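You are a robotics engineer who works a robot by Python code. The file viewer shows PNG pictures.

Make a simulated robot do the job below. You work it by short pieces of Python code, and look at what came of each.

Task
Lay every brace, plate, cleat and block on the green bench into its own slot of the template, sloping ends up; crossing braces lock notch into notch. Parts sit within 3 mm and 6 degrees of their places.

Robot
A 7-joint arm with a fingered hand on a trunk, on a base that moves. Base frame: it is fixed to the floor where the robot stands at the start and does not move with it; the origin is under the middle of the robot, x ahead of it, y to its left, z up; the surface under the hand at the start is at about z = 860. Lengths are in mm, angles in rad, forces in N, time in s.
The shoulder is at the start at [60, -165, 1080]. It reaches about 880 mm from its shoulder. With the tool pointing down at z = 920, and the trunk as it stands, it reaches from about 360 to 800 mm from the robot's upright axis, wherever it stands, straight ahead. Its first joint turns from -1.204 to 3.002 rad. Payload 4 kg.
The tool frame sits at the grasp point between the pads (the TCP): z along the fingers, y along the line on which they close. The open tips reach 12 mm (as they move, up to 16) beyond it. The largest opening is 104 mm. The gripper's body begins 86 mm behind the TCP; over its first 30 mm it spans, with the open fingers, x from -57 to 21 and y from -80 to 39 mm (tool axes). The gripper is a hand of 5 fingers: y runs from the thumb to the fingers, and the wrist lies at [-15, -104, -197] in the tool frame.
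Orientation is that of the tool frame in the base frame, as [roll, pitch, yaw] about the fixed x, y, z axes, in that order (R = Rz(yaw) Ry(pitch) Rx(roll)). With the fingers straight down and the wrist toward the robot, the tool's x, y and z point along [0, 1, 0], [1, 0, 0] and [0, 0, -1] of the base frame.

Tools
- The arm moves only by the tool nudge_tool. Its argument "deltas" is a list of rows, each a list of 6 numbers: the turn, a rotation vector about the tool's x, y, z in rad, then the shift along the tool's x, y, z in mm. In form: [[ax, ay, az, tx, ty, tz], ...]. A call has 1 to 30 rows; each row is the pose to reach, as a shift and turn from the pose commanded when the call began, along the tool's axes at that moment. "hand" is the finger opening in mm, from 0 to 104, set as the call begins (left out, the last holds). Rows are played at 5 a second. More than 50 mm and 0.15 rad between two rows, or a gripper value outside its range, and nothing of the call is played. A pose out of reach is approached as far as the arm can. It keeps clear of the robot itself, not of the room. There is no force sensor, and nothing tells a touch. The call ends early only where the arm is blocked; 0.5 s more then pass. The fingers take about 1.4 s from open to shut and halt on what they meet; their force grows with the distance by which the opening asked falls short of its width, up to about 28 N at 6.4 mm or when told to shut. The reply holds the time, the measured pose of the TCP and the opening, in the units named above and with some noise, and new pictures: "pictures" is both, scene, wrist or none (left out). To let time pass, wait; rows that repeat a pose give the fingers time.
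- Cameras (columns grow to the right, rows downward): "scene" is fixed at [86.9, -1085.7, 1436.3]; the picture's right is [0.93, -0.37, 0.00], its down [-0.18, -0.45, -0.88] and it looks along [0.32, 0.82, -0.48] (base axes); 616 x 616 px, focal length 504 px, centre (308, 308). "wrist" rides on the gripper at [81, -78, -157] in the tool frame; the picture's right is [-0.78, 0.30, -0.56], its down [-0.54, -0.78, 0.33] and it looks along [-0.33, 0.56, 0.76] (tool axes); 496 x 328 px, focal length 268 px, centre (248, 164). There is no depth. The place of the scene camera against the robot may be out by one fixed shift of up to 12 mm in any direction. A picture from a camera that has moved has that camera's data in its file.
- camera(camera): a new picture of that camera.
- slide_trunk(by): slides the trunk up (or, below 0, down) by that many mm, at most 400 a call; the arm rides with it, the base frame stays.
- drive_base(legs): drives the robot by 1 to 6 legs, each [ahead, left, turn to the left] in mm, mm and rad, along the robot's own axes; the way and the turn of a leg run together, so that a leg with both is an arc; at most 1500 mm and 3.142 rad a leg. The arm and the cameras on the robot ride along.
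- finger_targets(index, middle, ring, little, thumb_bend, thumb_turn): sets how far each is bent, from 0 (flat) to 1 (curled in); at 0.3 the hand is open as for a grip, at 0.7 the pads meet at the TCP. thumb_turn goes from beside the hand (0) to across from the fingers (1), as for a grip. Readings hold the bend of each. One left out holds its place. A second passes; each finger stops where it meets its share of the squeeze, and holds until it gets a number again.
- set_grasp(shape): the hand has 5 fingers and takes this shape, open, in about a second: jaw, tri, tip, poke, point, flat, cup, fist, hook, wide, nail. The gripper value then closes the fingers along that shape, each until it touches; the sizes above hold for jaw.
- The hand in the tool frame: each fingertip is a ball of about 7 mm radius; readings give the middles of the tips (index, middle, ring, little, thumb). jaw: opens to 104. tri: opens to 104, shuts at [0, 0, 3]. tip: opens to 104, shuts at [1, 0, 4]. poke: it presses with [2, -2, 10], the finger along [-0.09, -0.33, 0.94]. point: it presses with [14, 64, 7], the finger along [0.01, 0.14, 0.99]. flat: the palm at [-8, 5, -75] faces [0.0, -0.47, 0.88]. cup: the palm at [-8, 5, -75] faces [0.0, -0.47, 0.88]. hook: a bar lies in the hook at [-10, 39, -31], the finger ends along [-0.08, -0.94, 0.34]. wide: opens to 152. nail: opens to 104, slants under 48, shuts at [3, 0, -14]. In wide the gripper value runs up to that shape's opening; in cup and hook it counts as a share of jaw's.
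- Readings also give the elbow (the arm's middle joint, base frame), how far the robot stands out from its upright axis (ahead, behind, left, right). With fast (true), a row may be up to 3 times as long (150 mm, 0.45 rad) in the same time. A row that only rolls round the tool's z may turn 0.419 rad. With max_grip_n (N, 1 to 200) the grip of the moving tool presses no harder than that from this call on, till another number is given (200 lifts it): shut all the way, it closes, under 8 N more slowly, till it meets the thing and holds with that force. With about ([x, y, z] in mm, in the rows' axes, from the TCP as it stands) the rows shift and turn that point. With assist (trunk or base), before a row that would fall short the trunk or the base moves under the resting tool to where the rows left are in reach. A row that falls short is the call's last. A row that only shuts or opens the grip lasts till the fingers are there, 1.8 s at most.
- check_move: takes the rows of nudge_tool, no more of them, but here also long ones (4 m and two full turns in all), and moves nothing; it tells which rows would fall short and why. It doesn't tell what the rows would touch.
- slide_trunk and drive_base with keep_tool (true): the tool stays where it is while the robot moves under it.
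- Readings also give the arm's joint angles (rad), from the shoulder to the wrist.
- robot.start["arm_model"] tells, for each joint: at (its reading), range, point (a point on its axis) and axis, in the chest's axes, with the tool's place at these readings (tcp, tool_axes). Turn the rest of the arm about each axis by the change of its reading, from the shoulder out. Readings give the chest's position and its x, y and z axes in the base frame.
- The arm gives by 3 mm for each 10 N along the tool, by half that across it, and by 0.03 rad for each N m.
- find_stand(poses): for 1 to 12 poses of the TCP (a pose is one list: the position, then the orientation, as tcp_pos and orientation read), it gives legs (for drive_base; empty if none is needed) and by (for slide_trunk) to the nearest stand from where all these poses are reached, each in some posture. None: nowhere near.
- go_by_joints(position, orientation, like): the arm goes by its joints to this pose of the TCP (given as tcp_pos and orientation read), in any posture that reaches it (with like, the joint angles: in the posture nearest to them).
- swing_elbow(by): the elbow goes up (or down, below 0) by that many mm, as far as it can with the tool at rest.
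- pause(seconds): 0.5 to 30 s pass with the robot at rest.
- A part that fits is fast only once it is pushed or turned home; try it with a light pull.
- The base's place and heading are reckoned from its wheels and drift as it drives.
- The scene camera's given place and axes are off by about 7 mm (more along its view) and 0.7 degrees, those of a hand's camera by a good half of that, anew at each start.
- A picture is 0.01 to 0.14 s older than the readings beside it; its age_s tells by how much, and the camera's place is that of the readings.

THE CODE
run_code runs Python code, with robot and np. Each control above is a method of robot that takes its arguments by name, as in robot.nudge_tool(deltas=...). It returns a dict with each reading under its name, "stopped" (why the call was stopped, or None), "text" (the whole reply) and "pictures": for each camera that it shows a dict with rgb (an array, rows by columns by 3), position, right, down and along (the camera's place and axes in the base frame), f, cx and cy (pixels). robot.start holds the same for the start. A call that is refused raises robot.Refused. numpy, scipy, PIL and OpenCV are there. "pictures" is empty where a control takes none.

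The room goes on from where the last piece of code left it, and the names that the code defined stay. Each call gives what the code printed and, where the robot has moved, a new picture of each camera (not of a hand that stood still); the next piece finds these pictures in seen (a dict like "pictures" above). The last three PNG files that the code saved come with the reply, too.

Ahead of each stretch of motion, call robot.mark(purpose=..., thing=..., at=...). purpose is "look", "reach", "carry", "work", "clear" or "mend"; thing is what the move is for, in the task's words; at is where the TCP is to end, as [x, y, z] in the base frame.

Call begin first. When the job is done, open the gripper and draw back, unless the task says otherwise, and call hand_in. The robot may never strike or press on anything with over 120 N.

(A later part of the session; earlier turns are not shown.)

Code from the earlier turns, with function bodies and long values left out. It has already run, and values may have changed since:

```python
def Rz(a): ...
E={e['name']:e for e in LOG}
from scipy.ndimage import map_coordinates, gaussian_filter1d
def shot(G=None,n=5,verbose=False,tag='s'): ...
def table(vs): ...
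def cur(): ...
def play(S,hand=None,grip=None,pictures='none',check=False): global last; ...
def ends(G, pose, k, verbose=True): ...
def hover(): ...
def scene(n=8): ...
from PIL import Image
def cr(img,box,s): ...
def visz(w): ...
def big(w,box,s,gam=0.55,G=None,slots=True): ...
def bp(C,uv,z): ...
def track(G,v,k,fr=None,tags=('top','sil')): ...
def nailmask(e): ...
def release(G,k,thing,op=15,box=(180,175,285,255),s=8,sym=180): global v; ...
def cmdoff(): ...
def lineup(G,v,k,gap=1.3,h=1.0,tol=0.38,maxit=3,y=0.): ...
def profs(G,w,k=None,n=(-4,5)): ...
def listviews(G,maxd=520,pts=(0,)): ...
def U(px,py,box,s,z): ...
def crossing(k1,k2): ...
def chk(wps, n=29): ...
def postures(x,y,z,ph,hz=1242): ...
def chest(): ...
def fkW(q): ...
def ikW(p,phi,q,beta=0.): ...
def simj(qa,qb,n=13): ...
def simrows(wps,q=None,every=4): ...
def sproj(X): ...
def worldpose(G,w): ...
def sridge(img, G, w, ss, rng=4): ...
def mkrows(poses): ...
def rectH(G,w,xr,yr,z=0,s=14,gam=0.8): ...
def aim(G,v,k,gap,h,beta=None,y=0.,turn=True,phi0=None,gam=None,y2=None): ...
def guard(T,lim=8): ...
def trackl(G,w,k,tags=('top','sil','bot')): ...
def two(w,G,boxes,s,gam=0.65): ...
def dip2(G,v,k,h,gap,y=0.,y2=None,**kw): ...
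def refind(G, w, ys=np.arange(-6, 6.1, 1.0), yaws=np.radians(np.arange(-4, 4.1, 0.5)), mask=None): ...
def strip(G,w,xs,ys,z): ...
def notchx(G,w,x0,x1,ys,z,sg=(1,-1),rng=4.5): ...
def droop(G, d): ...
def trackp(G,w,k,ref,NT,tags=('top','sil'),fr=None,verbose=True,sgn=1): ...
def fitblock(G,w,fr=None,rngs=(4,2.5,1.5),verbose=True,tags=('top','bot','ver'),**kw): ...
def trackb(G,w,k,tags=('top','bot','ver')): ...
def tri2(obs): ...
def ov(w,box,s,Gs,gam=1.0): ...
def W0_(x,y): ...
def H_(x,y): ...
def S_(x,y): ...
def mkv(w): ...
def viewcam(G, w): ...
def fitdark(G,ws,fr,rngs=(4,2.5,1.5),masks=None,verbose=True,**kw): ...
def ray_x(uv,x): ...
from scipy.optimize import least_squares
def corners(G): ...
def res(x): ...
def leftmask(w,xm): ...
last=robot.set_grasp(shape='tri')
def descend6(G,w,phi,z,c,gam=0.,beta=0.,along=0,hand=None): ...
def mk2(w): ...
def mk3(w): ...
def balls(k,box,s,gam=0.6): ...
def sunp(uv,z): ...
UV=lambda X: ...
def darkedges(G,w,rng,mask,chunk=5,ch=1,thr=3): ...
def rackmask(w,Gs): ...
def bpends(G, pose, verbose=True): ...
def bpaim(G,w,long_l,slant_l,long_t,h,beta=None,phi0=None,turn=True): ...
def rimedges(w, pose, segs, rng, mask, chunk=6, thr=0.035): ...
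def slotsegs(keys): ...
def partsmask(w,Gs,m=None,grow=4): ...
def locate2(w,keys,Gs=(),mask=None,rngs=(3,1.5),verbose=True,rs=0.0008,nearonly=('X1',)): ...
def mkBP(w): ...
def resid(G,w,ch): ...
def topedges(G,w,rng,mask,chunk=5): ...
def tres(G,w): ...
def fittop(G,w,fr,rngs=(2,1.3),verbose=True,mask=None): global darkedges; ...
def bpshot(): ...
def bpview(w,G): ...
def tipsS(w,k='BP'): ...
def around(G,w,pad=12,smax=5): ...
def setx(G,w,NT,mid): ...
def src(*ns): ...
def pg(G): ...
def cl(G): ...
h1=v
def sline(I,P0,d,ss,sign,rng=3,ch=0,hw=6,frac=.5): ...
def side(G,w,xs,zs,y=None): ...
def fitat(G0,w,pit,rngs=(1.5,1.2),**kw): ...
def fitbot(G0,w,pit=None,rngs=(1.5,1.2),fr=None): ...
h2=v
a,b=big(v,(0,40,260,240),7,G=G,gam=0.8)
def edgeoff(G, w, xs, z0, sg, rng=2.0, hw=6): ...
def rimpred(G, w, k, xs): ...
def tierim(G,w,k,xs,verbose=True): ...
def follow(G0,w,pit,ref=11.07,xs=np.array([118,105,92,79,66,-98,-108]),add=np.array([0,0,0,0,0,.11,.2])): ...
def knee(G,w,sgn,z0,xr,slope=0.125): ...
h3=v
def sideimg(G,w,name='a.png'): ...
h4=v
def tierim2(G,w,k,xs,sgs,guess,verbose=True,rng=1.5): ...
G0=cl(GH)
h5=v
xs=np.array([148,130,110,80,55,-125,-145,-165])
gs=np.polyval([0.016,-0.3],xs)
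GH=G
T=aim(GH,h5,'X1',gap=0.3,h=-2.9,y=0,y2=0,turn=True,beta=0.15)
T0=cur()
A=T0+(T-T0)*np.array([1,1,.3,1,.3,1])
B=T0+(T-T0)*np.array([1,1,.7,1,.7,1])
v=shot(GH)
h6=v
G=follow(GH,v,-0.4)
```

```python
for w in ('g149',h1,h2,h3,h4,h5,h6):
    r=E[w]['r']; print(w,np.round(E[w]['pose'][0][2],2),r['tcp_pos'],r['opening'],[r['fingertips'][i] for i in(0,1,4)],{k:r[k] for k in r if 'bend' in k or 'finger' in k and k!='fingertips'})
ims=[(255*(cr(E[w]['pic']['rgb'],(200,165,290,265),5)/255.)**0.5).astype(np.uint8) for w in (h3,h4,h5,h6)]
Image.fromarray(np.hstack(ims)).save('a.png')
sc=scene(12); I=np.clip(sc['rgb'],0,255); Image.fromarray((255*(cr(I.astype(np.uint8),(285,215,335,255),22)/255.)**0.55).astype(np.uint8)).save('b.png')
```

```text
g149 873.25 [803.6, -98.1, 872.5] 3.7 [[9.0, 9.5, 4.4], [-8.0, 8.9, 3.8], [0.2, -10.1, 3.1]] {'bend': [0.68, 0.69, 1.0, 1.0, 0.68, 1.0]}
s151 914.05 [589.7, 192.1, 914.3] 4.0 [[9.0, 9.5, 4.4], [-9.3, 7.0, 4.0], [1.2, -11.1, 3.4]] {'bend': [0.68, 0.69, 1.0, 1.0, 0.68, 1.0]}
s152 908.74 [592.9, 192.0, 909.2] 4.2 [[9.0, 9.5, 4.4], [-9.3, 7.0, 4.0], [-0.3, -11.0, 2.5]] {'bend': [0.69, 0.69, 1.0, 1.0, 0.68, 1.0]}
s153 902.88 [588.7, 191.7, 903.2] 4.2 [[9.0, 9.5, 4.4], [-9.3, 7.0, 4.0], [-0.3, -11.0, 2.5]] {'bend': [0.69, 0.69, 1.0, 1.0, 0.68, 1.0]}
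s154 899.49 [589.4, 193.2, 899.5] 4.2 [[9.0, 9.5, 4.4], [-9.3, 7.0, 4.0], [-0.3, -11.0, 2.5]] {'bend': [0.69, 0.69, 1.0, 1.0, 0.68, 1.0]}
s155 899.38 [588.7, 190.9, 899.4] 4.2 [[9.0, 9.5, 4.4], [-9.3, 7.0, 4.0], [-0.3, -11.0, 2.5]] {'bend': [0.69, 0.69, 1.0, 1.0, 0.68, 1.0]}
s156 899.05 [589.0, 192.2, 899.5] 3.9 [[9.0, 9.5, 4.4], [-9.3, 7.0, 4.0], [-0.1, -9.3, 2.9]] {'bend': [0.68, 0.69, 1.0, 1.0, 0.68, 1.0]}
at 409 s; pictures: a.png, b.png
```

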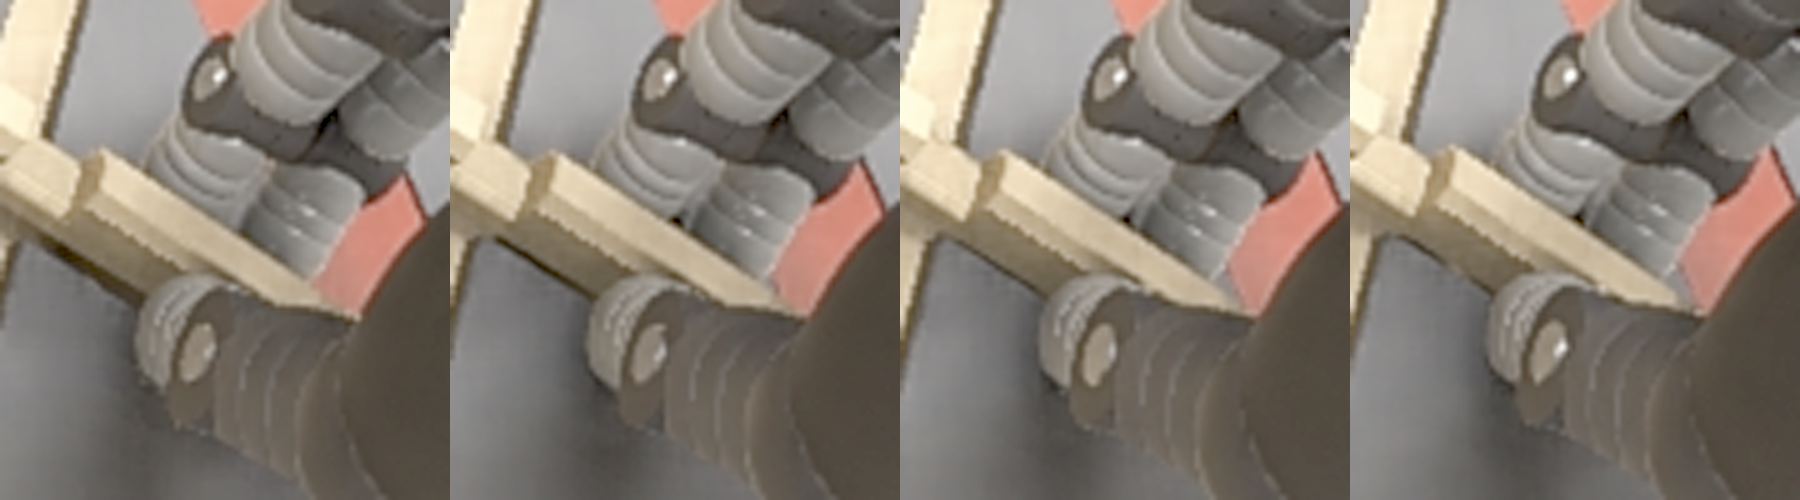

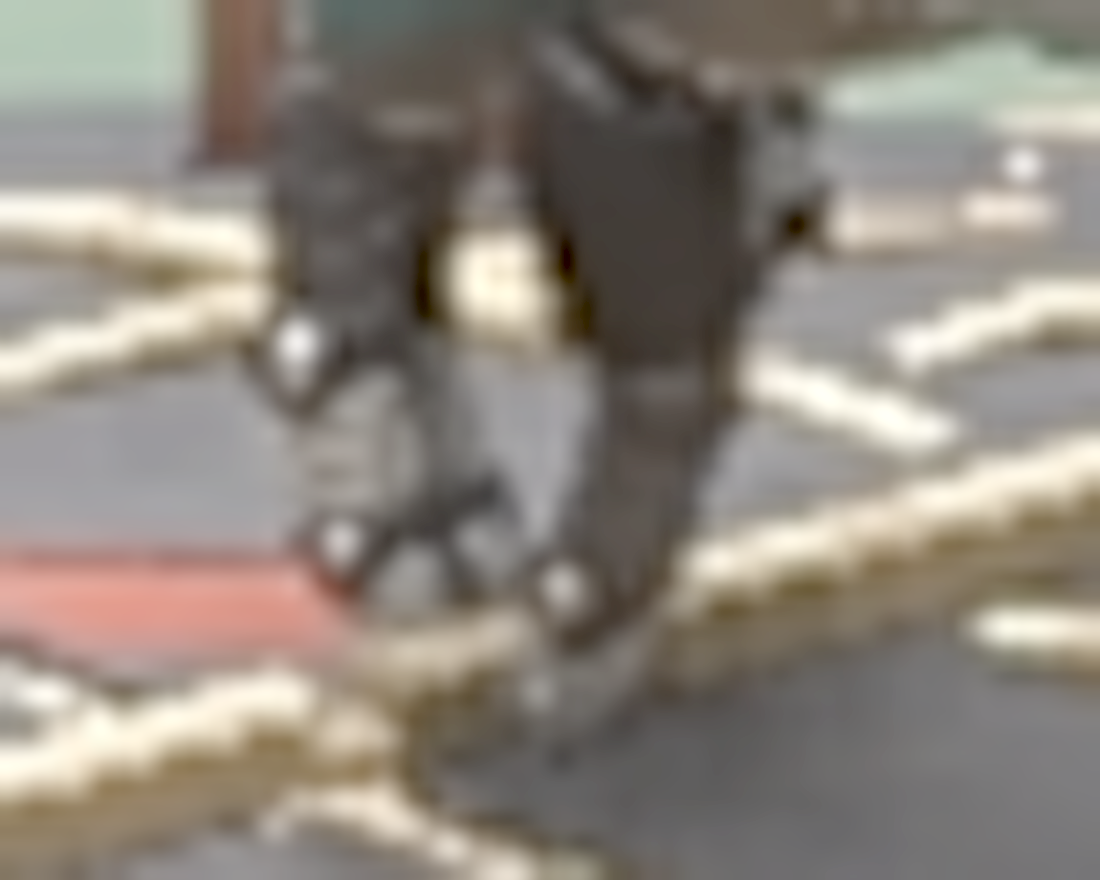

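```python
G=follow(GH,h6,-0.15); ends(G,E[h6]['pose'],'X1'); GH=cl(G); GH['yaw']=np.radians(-2.1); GH['y']=-1.35; GH['z']=13.2
T=aim(GH,h4,'X1',gap=1.2,h=0.8,y=0,y2=0,turn=True,beta=0.9,gam=-2.5); print(np.round(T-cur(),2),T); guard(T)
robot.mark(purpose='mend',thing='brace',at=list(map(float,T[:3])))
T0=cur(); A=T0+(T-T0)*np.array([.2,.2,.75,.1,.2,.2]); 
play([A,T,T]); v=shot(GH); h7=v; table([h6,h7])
G=follow(GH,v,-0.15); sideimg(G,v); ends(G,E[v]['pose'],'X1'); print(last['opening'])
def scenepit(G,w,s3=np.array([-180,-160,-140,60,80,100,120,140,160,180.])):
    global sc
    sc=scene(12); I=sc['rgb']; p,R=worldpose(G,w); top=lambda s:p+R@[s,0,min(G['H'],G['he']+(G['H']-G['he'])*(G['L']/2-abs(s))/G['r0'])]
    print('   scene',np.round(sline(I,top,None,s3,1,rng=3.5,ch=2)-np.polyval([1.25/360,-0.95],s3),1))
G6=follow(GH,h6,-0.15); p,R=worldpose(G6,h6); s3=np.array([-180,-160,-140,60,80,100,120,140,160,180.]); G6['z']=12.9
print('h6 scene',np.round(sline(I,lambda s:p+R@[s,0,min(G['H'],G['he']+(G['H']-G['he'])*(G['L']/2-abs(s))/G['r0'])],None,s3,1,rng=3.5,ch=2)-np.polyval([1.25/360,-0.95],s3),1)); ends(G6,E[h6]['pose'],'X1')
scenepit(G,h7)
```

```text
y -1.20 yaw -2.26 pit -0.15 res [-0.04  0.01  0.    0.02  0.03 -0.01 -0.03]
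X1 lead gap 0.67 y 2.34 h 0.20 | tail gap 0.18 y -2.38 h 0.12 | turn -0.69 roll 1.5
[0.3  0.6  8.25 0.44 0.75 2.5 ] [590.73079258 192.81189895 901.9962767  109.21775546   0.9         -2.5       ]
s157 n 84 24 med 0.05 out 0 vs readings [-1.1 -0.1  0.1] [-0.3 -0.1  0.3] sd [0.19 0.57 0.26] | vs cmd [-1.43  1.34 -0.68]
 s156 t 408.5 off[-0.71  0.38  5.31  1.49 -2.94 -4.29] [1.285, 0.663, -1.621, 1.559, 1.963, -0.85, -1.025]
 s157 t 409.4 off[-1.43  1.34 -0.68 -0.58 -3.70 -2.74] dcmd[0.30 0.60 8.25 7.19] dact[-0.41  1.56  2.26  8.60] [1.316, 0.654, -1.646, 1.581, 1.913, -0.857, -0.97]
   y -1.42 yaw -2.05 pit -0.15 res [-0.03  0.01 -0.05  0.02  0.06  0.02 -0.06]
X1 lead gap 0.95 y 0.69 h -0.78 | tail gap -0.08 y 0.91 h 5.03 | turn 0.03 roll 4.1
3.9
   y -1.05 yaw -2.26 pit -0.15 res [-0.04  0.01  0.    0.02  0.03 -0.   -0.03]
h6 scene [ 1.6  2.   2.3  1.5  1.4  1.6  1.5  1.2  0.7 -0.1]
X1 lead gap 0.67 y 2.47 h 0.21 | tail gap 0.18 y -2.22 h 0.14 | turn -0.69 roll 1.5
   scene [-1.   4.4  0.4  1.6  1.8  1.9  2.1  1.8  1.4  1.1]
at 409 s; pictures: scene, wrist, a.png
```

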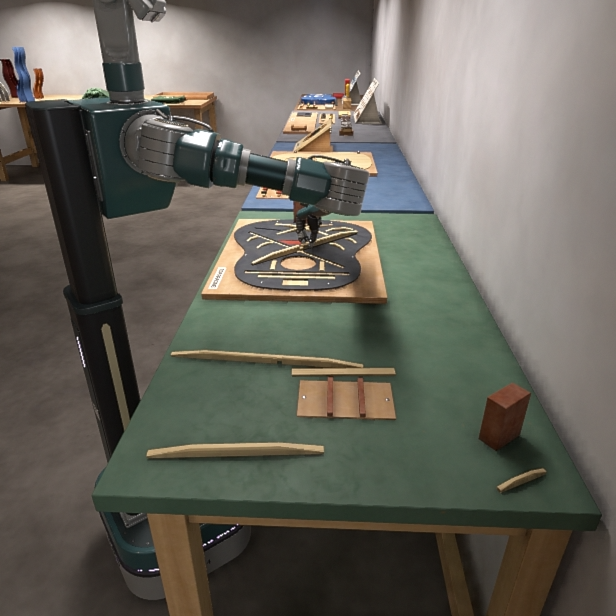

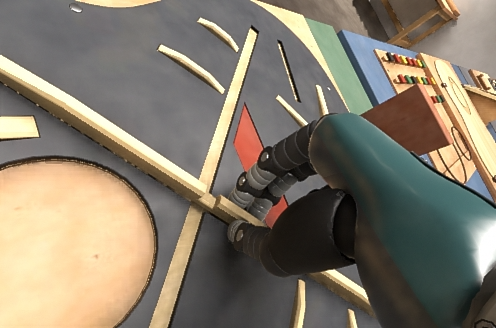

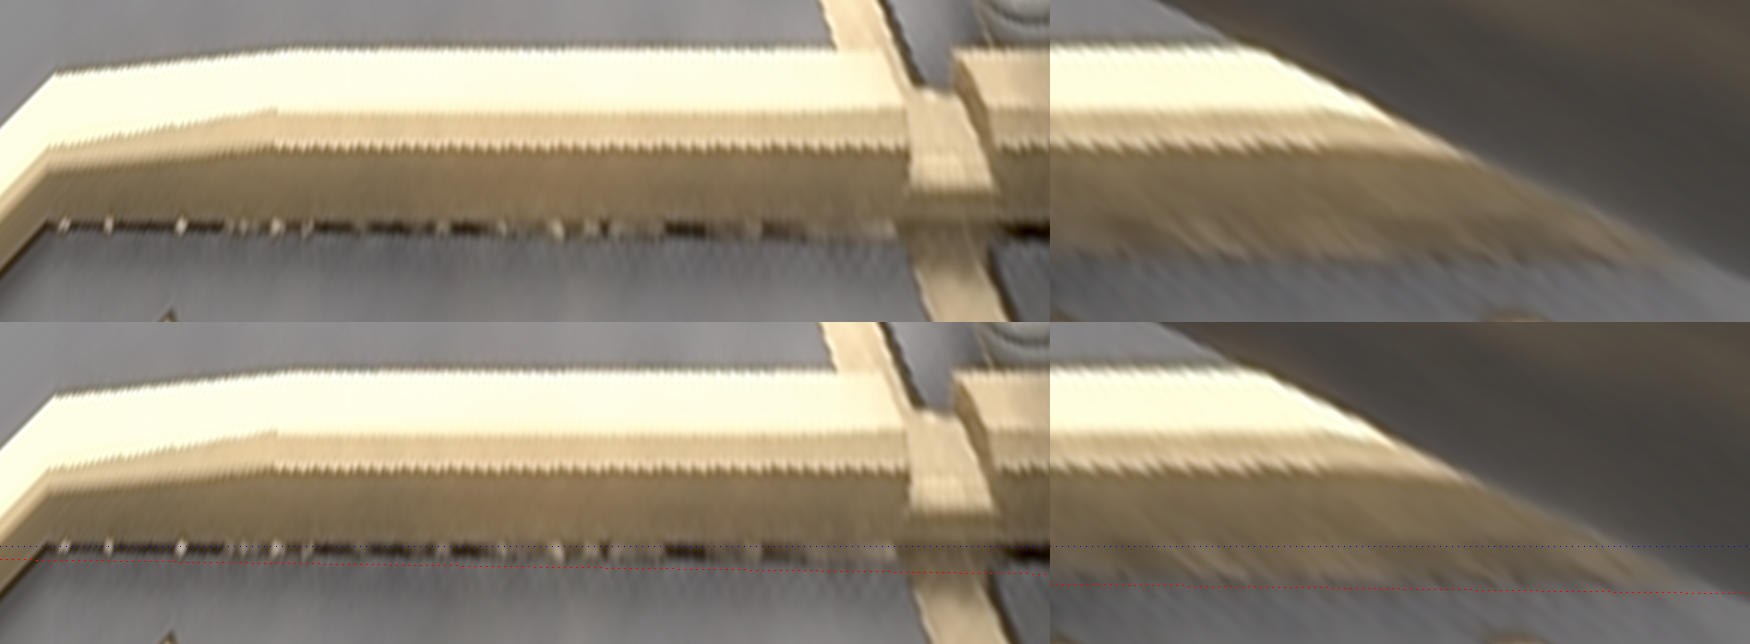

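```python
I6=I; xs=np.array([135,112,97,70,55,-125,-140,-155]); GH=G
me=tierim2(GH,h7,'X1',xs,[-1]*5+[1]*3,np.array([-1.3,-1.6,-1.8,-2.2,-2.3,-4.3,-4.5,-4.7]),rng=1.0)
me6=tierim2(G6,h6,'X1',np.array([148,135,112,97,70,55]),[-1]*6,np.array([-3.7,-3.5,-3.,-2.7,-2.2,-1.8]),rng=1.0); ends(G6,E[h6]['pose'],'X1')
s3=np.array([-185,-175,-165,-150,60,80,100,120,140,160,180.])
def sres(G,w,I):
    p,R=worldpose(G,w); return sline(I,lambda s:p+R@[s,0,min(G['H'],G['he']+(G['H']-G['he'])*(G['L']/2-abs(s))/G['r0'])],None,s3,1,rng=2.5,ch=2)
r6=sres(G6,h6,I6); print(np.round(r6,1))
for pit in (-0.15,-0.45,-0.75):
    G=follow(GH,h7,pit); ends(G,E[h7]['pose'],'X1'); print(np.round(sres(G,h7,sc['rgb'])-r6,1))
a=np.vstack([cr(np.clip(J,0,255).astype(np.uint8),(245,220,365,270),15) for J in (I6,sc['rgb'])]); Image.fromarray(a).save('b.png')
```

```text
rim meas [-1.66 -1.55 -1.91 -2.25 -2.64 -4.3  -3.68   nan] meas-pred [0.69 1.12 0.98 1.02 0.84 1.71 2.53  nan]
Traceback (most recent call last):
  File "code304", line 2, in <module>
    me=tierim2(GH,h7,'X1',xs,[-1]*5+[1]*3,np.array([-1.3,-1.6,-1.8,-2.2,-2.3,-4.3,-4.5,-4.7]),rng=1.0)
  File "code299", line 5, in tierim2
    s=least_squares(f,[0,0],loss='soft_l1',x_scale=[1,.002]); r=f(s.x); print('  moved across %.2f, turned %.2f mrad'%(s.x[0],s.x[1]*1e3),np.round(r[:-2]*.2,2)); return me
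ValueError: Residuals are not finite in the initial point.
at 409 s; pictures: none, as the robot has not moved
```

```python
def edgeoff(G,w,xs,z0,sg,rng=2.0,hw=6):
    out=[]; mix=[1,0,-1] if abs(sg)==2 else [.3,.4,.3]
    for x in xs:
        zs=np.arange(z0-rng-1,z0+rng+1,0.05); pr=side(G,w,np.linspace(x-hw,x+hw,25),zs).mean(1)@mix; g=sg*gaussian_filter1d(pr,8 if abs(sg)==1 else 14,order=1,mode='nearest'); g[:20]=0; g[-20:]=0; i=g.argmax(); a=slice(max(i-25,0),i+26); wt=np.clip(g[a]-0.5*g[i],0,None); out.append(wt@zs[a]/max(wt.sum(),1e-9) if wt.sum()>0 else z0)
    return np.array(out)
xs=np.array([135,112,97,70,55,-115,-130,-145,-158])
me=tierim2(GH,h7,'X1',xs,[-1]*5+[2]*4,np.array([-1.3,-1.6,-1.8,-2.2,-2.3,-4.5,-4.7,-4.9,-5.1]),rng=1.5)
me6=tierim2(G6,h6,'X1',np.array([148,135,112,97,70,55]),[-1]*6,np.array([-3.7,-3.5,-3.,-2.7,-2.2,-1.8]),rng=1.0); ends(G6,E[h6]['pose'],'X1')
s3=np.array([-185,-175,-165,-150,60,80,100,120,140,160,180.])
def sres(G,w,I):
    p,R=worldpose(G,w); return sline(I,lambda s:p+R@[s,0,min(G['H'],G['he']+(G['H']-G['he'])*(G['L']/2-abs(s))/G['r0'])],None,s3,1,rng=2.5,ch=2)
r6=sres(G6,h6,I6); print(np.round(r6,1))
for pit in (-0.15,-0.45,-0.75):
    G=follow(GH,h7,pit); ends(G,E[h7]['pose'],'X1'); print(np.round(sres(G,h7,sc['rgb'])-r6,1))
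a=np.vstack([cr(np.clip(J,0,255).astype(np.uint8),(245,220,365,270),15) for J in (I6,sc['rgb'])]); Image.fromarray(a).save('b.png')
```

```text
rim meas [-1.66 -1.55 -1.91 -2.25 -2.66 -4.55 -4.94 -4.73 -4.76] meas-pred [0.69 1.12 0.98 1.02 0.82 1.31 1.13 1.56 1.71]
  moved across -0.62, turned -1.21 mrad [ 0.14 -0.24 -0.06 -0.04  0.19  0.07  0.29 -0.1  -0.23]
rim meas [-4.22 -3.93 -3.43 -3.07 -2.55 -2.22] meas-pred [0.08 0.09 0.1  0.14 0.07 0.08]
  moved across -0.05, turned 0.03 mrad [ 0.02  0.   -0.01 -0.04  0.02  0.01]
X1 lead gap 0.67 y 2.42 h 0.21 | tail gap 0.18 y -2.26 h 0.14 | turn -0.69 roll 1.5
[-0.5  0.2  0.6 -0.2  0.5  0.4  0.7  0.7  0.5  0.  -0.6]
   y -1.42 yaw -2.05 pit -0.15 res [-0.03  0.01 -0.05  0.02  0.06  0.02 -0.06]
X1 lead gap 0.97 y 0.31 h -0.78 | tail gap -0.11 y 0.06 h 5.03 | turn -0.04 roll 4.1
[-2.  -2.1 -1.5 -1.2  0.6  0.9  0.8  1.2  1.1  1.3  1.7]
   y -1.41 yaw -1.90 pit -0.45 res [-0.03  0.01 -0.05  0.02  0.06  0.02 -0.06]
X1 lead gap 0.96 y -0.23 h 0.22 | tail gap -0.12 y 0.62 h 4.03 | turn 0.12 roll 4.1
[-1.2 -1.4 -1.  -0.6  0.4  0.6  0.5  0.7  0.6  0.7  1.1]
   y -1.41 yaw -1.76 pit -0.75 res [-0.03  0.01 -0.05  0.02  0.06  0.03 -0.06]
X1 lead gap 0.95 y -0.75 h 1.22 | tail gap -0.12 y 1.13 h 3.03 | turn 0.28 roll 4.1
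[-0.5 -0.6 -0.3  0.   0.2  0.3  0.1  0.2  0.2  0.2  0.4]
at 409 s; pictures: b.png
```

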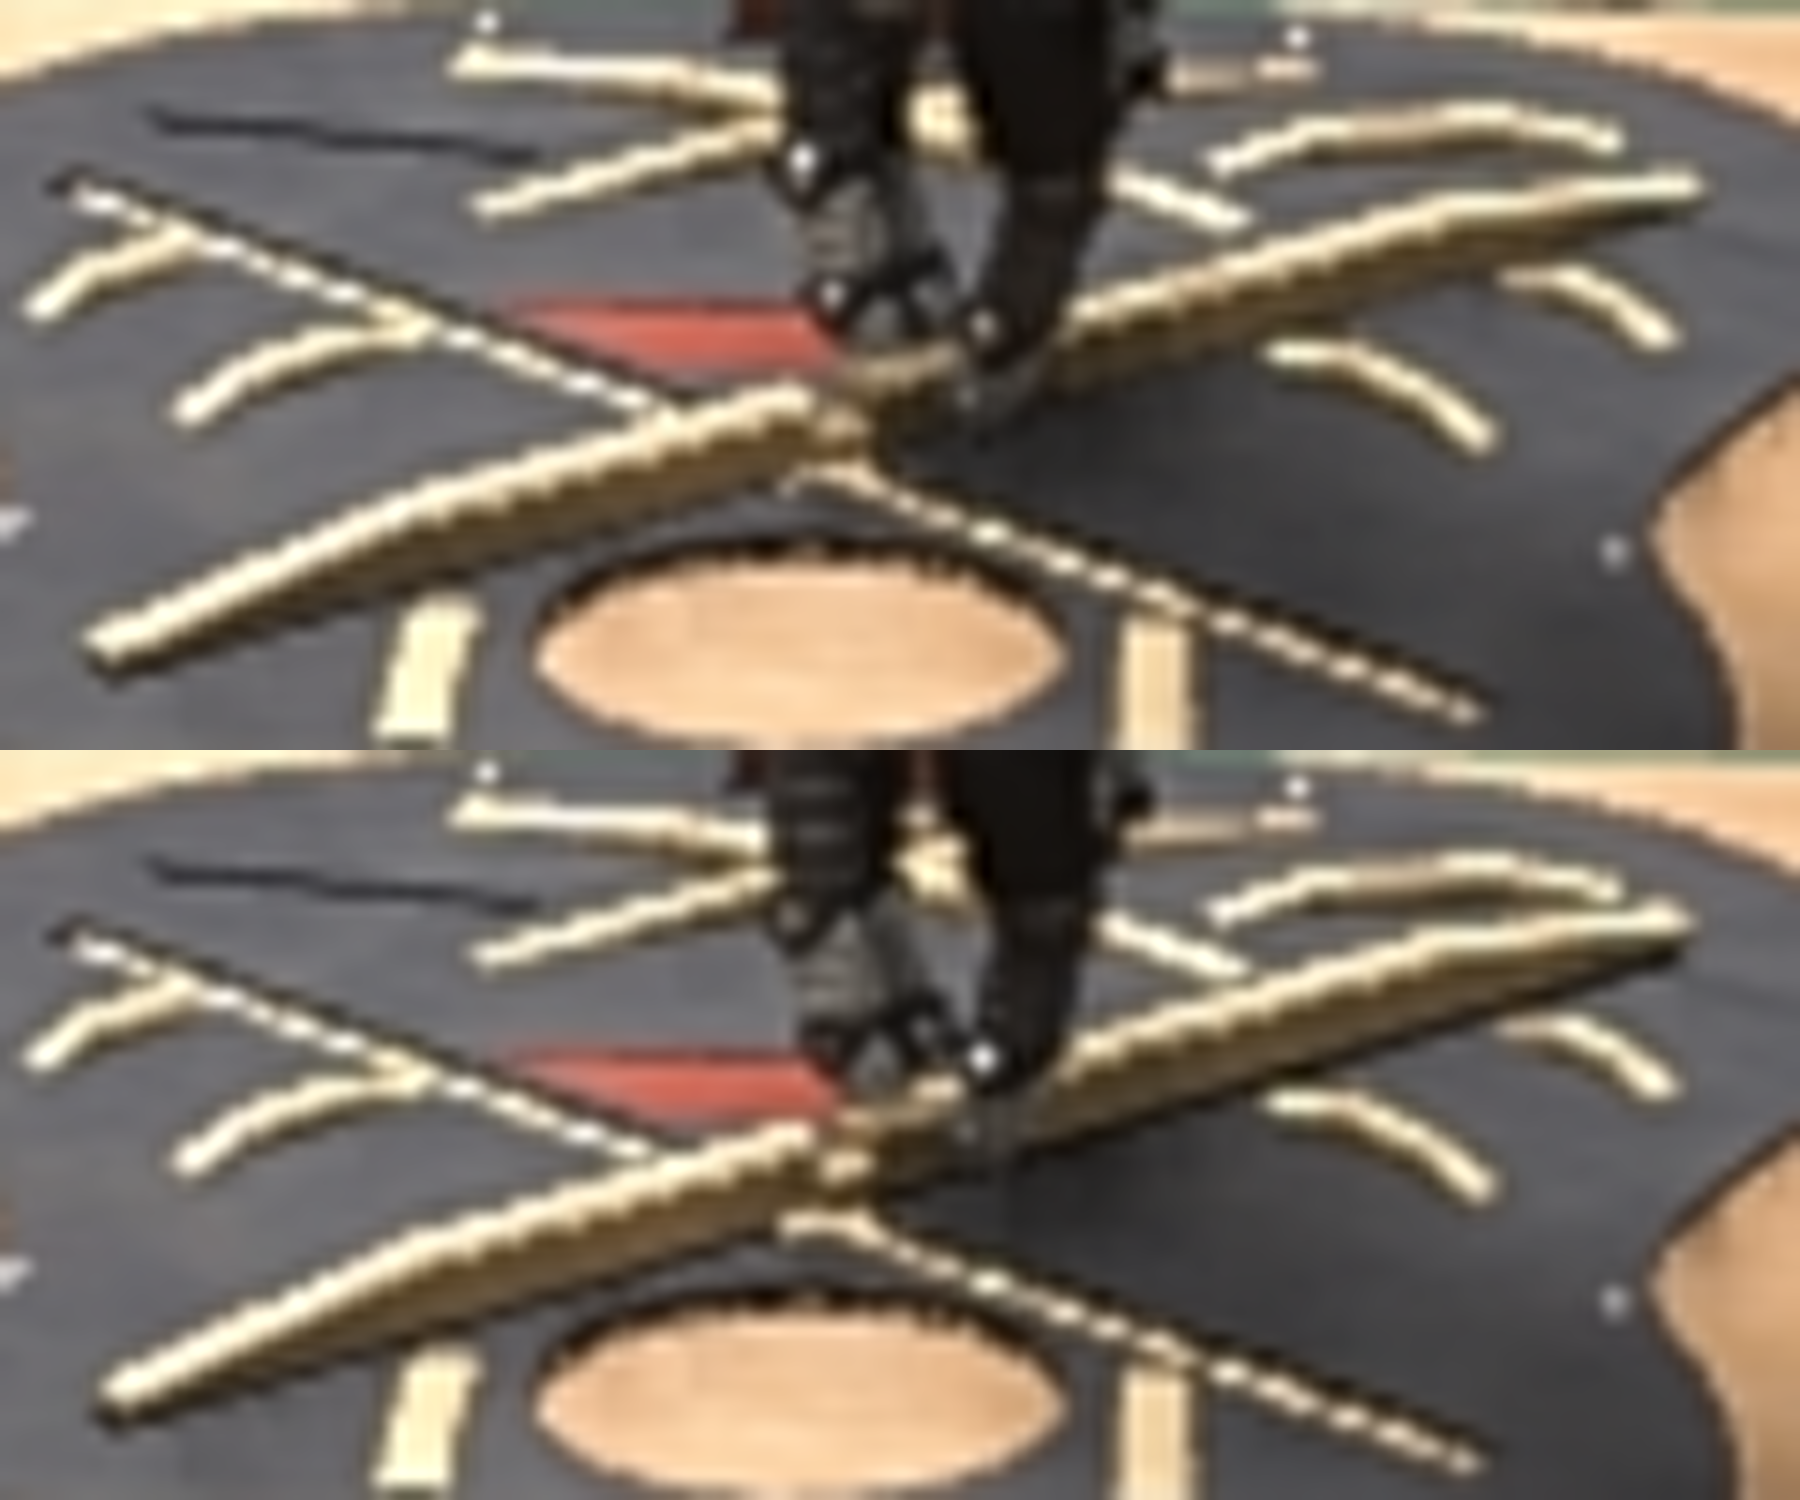

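```python
GH=follow(GH,h7,-0.9); ends(GH,E[h7]['pose'],'X1')
A=guard(aim(GH,h7,'X1',gap=1.1,h=-2.5,y=-1.1,y2=-0.3,turn=True,beta=2.0)); B=guard(aim(GH,h7,'X1',gap=0.5,h=-3.2,y=0.8,y2=-1.2,turn=True,beta=2.1)); print(np.round(A-cur(),2),np.round(B-cur(),2))
robot.mark(purpose='carry',thing='brace',at=list(map(float,B[:3])))
play([(cur()+A)/2,A,(A+B)/2,B,B]); v=shot(GH); h8=v; table([h7,h8])
ends(GH,E[v]['pose'],'X1'); G=follow(GH,v,-0.9); sideimg(G,v); ends(G,E[v]['pose'],'X1'); print(last['opening']); sc=scene(12); print(np.round(sres(G,v,sc['rgb'])-r6,1))
```

```text
y -1.42 yaw -1.69 pit -0.90 res [-0.03  0.01 -0.05  0.02  0.07  0.03 -0.06]
X1 lead gap 0.95 y -1.01 h 1.72 | tail gap -0.12 y 1.38 h 2.53 | turn 0.35 roll 4.1
[ 0.12 -0.9  -0.49 -0.23  1.1   0.  ] [-0.62 -0.6  -0.85 -0.65  1.2   0.  ]
s158 n 88 22 med 0.06 out 0 vs readings [-0.2  0.1 -0.3] [-1.8  0.1 -1.8] sd [0.2  0.6  0.31] | vs cmd [-0.36  0.1  -0.63]
 s157 t 409.4 off[-1.23  0.76 -0.68 -0.58 -3.70 -3.95] [1.316, 0.654, -1.646, 1.581, 1.913, -0.857, -0.97]
 s158 t 410.4 off[-0.36  0.10 -0.63 -2.71 -0.20 -0.11] dcmd[ -0.62  -0.60  -0.85 -11.28] dact[ 0.24 -1.26 -0.79 -7.39] [1.316, 0.665, -1.649, 1.6, 1.89, -0.834, -0.955]
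X1 lead gap 1.07 y -0.85 h -2.37 | tail gap -0.17 y -1.35 h 5.06 | turn -0.07 roll 4.1
   y -1.43 yaw -1.87 pit -0.90 res [-0.02 -0.02  0.02 -0.03  0.06 -0.   -0.03]
X1 lead gap 1.07 y -0.27 h -2.35 | tail gap -0.17 y -1.95 h 5.03 | turn -0.25 roll 4.1
3.9
[-1.5 -1.5 -1.3 -0.9  0.6  0.8  0.9  1.1  1.2  1.4  1.6]
at 410 s; pictures: scene, wrist, a.png
```

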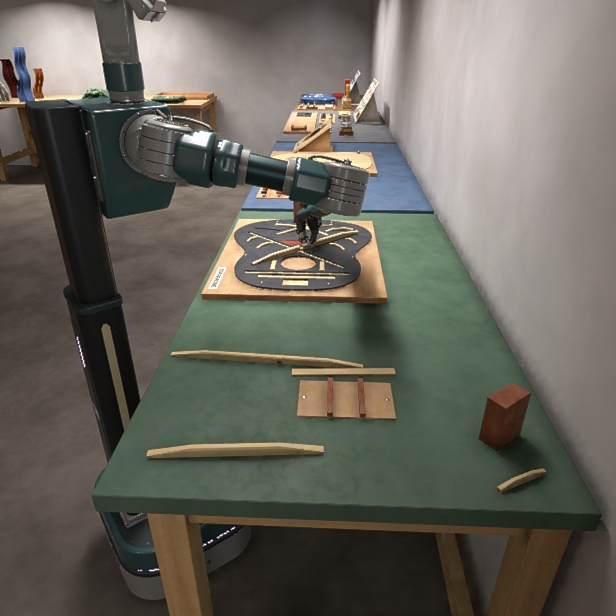

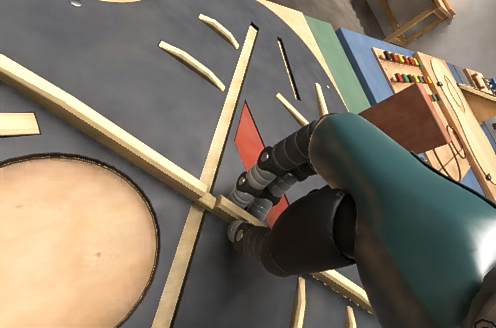

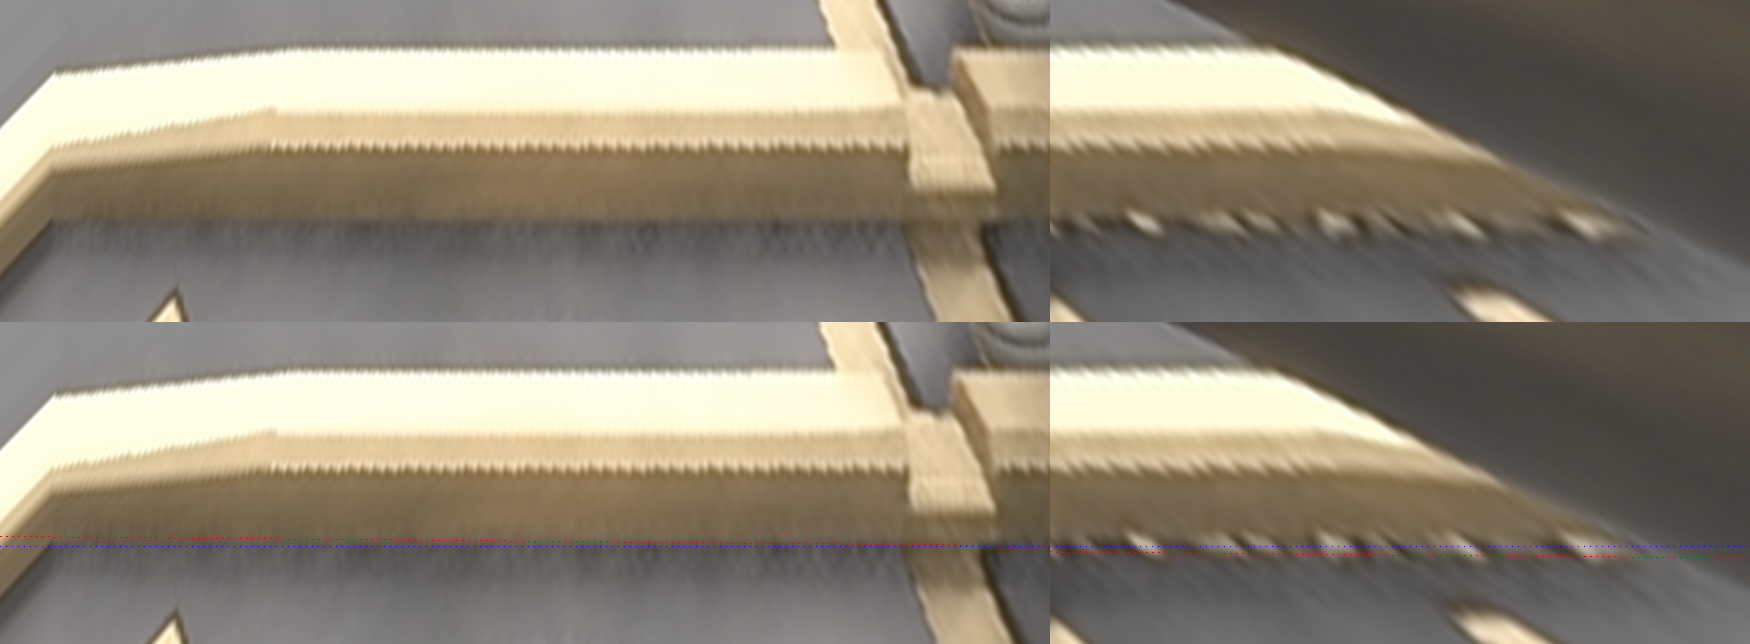

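```python
G=follow(GH,h8,-1.6); o=ends(G,E[h8]['pose'],'X1'); print(np.round(sres(G,h8,sc['rgb'])-r6,1))
T=cur(); T[:3]+=o['b']*1.15+o['a']*0.5+[0,0,-0.9]; T[3]-=0.3; T[4]+=0.2
T0=cur(); play([T0+(T-T0)*np.array([.5,.5,.8,.5,1,1]),T,T]); v=shot(GH); h9=v; table([h8,h9])
ends(GH,E[v]['pose'],'X1'); G=follow(GH,v,-1.6); sideimg(G,v); ends(G,E[v]['pose'],'X1'); print(last['opening']); sc=scene(12); print(np.round(sres(G,v,sc['rgb'])-r6,1))
```

```text
y -1.43 yaw -1.53 pit -1.60 res [-0.03 -0.02  0.02 -0.03  0.06  0.05 -0.08]
X1 lead gap 1.04 y -1.50 h -0.02 | tail gap -0.20 y -0.71 h 2.70 | turn 0.12 roll 4.1
[ 0.2  0.2  0.2  0.5  0.   0.2 -0.   0.   0.1  0.2  0.1]
s159 n 87 21 med 0.05 out 0 vs readings [-0.5 -0.1 -0.6] [-1.8 -0.1 -1.2] sd [0.2  0.59 0.31] | vs cmd [-0.52  0.63  0.18]
 s158 t 410.4 off[-0.36  0.10 -0.63 -2.71 -0.20 -0.11] [1.316, 0.665, -1.649, 1.6, 1.89, -0.834, -0.955]
 s159 t 411.2 off[-0.52  0.63  0.18 -4.03  3.43  5.45] dcmd[-0.81  0.95 -0.90 -5.24] dact[-0.97  1.49 -0.09  0.32] [1.316, 0.663, -1.651, 1.6, 1.888, -0.833, -0.951]
X1 lead gap 0.57 y 0.79 h -2.40 | tail gap 0.32 y 0.42 h 4.90 | turn -0.05 roll 4.1
   y -1.45 yaw -1.15 pit -1.60 res [-0.03 -0.02 -0.01  0.03  0.04  0.06 -0.09]
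X1 lead gap 0.55 y -1.18 h -0.09 | tail gap 0.30 y 2.34 h 2.59 | turn 0.52 roll 4.1
3.9
[-0.4 -0.4 -0.3  0.   0.2  0.3  0.2  0.5  0.5  0.7  0.9]
at 411 s; pictures: scene, wrist, a.png
```

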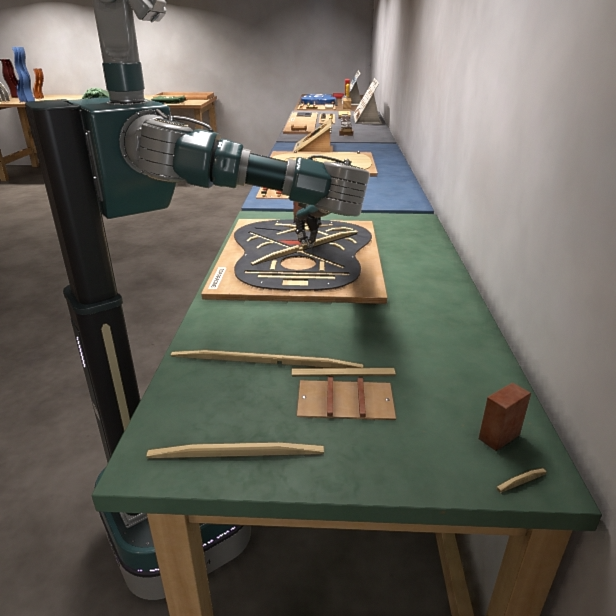

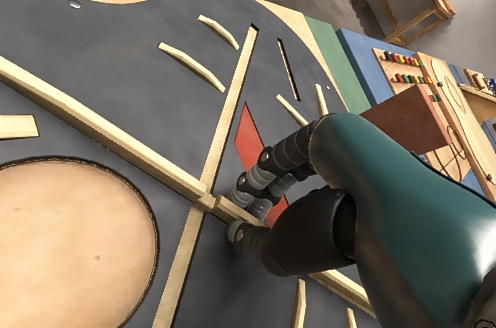

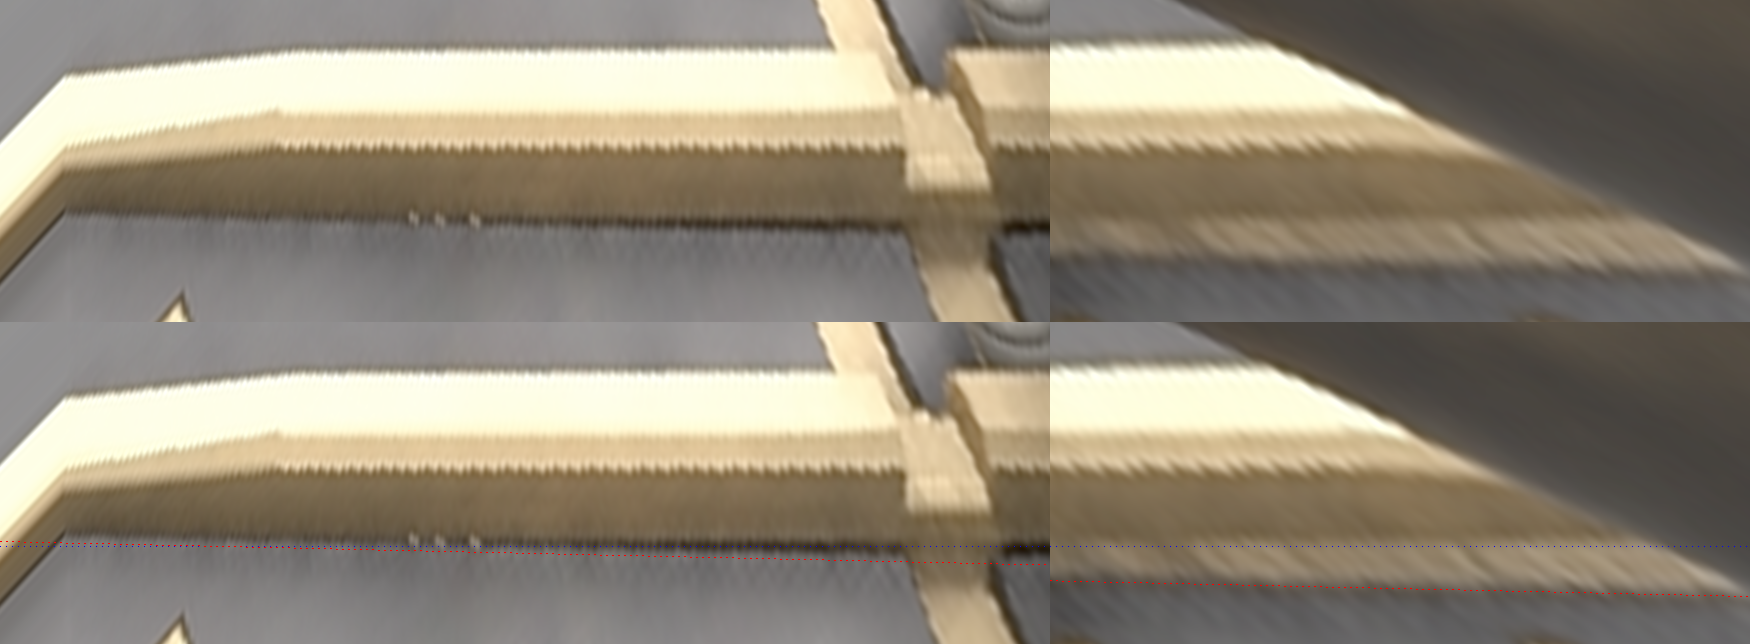

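```python
xs=np.array([118,105,92,79,66,-98,-108])
for w in (h7,h8,h9):
    G=follow(GH,w,-0.9); print(w,'flat top',np.round(edgeoff(G,w,xs,11.5,1),2),'chamfer',np.round(edgeoff(G,w,xs,16,1),2),'far',np.round(edgeoff(G,w,xs,25,-1,3),2))
G9=follow(GH,h9,-0.9); xs=np.array([148,135,112,97,70,55,-115,-130,-145,-158]); me=tierim2(G9,h9,'X1',xs,[-1]*6+[2]*4,np.polyval([0.025,-2.1],xs)); ends(G9,E[h9]['pose'],'X1')
sc2=scene(12); print(np.round(sres(G9,h9,sc2['rgb'])-r6,1),np.round(sres(G9,h9,sc['rgb'])-r6,1))
a=np.vstack([cr(np.clip(J,0,255).astype(np.uint8),(245,220,365,270),15) for J in (I6,sc2['rgb'])]); Image.fromarray(a).save('b.png')
a,b=big(h9,(0,40,200,200),9,G=G9,gam=0.7); Image.fromarray(a).save('a.png')
```

```text
y -1.42 yaw -1.69 pit -0.90 res [-0.03  0.01 -0.05  0.02  0.07  0.03 -0.06]
s157 flat top [11.04 11.08 11.02 11.09 11.14 11.21 11.21] chamfer [15.89 15.9  15.92 15.95 15.99 16.33 16.34] far [24.76 24.86 24.8  24.89 24.86 25.2  25.23]
   y -1.43 yaw -1.87 pit -0.90 res [-0.02 -0.02  0.02 -0.03  0.06 -0.   -0.03]
s158 flat top [11.05 11.05 11.09 11.04 11.13 11.18 11.24] chamfer [15.95 15.94 15.96 15.98 16.02 16.22 16.23] far [24.95 24.93 24.91 24.9  24.87 24.97 24.94]
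   y -1.45 yaw -1.48 pit -0.90 res [-0.03 -0.02 -0.01  0.03  0.03  0.04 -0.07]
s159 flat top [11.04 11.05 11.06 11.1  11.1  11.22 11.2 ] chamfer [15.91 15.91 15.93 15.98 15.99 16.27 16.28] far [24.8  24.84 24.85 24.9  24.92 25.35 25.38]
   y -1.45 yaw -1.48 pit -0.90 res [-0.03 -0.02 -0.01  0.03  0.03  0.04 -0.07]
rim meas [ 1.03  0.65  0.11 -0.23 -0.77 -0.93 -4.76 -5.13 -5.36 -5.77] meas-pred [0.93 0.82 0.78 0.75 0.79 0.95 0.76 0.7  0.8  0.66]
  moved across -0.43, turned 0.24 mrad [-0.08  0.02  0.06  0.07  0.02 -0.14 -0.01  0.03 -0.07  0.06]
X1 lead gap 0.58 y -0.43 h -2.43 | tail gap 0.31 y 0.71 h 4.93 | turn 0.17 roll 4.1
[-2.  -2.  -1.5 -1.2  0.9  1.3  1.4  1.8  1.9  2.3  2.6] [-2.  -2.  -1.5 -1.2  1.   1.3  1.4  1.8  1.9  2.3  2.6]
at 411 s; pictures: b.png, a.png
```

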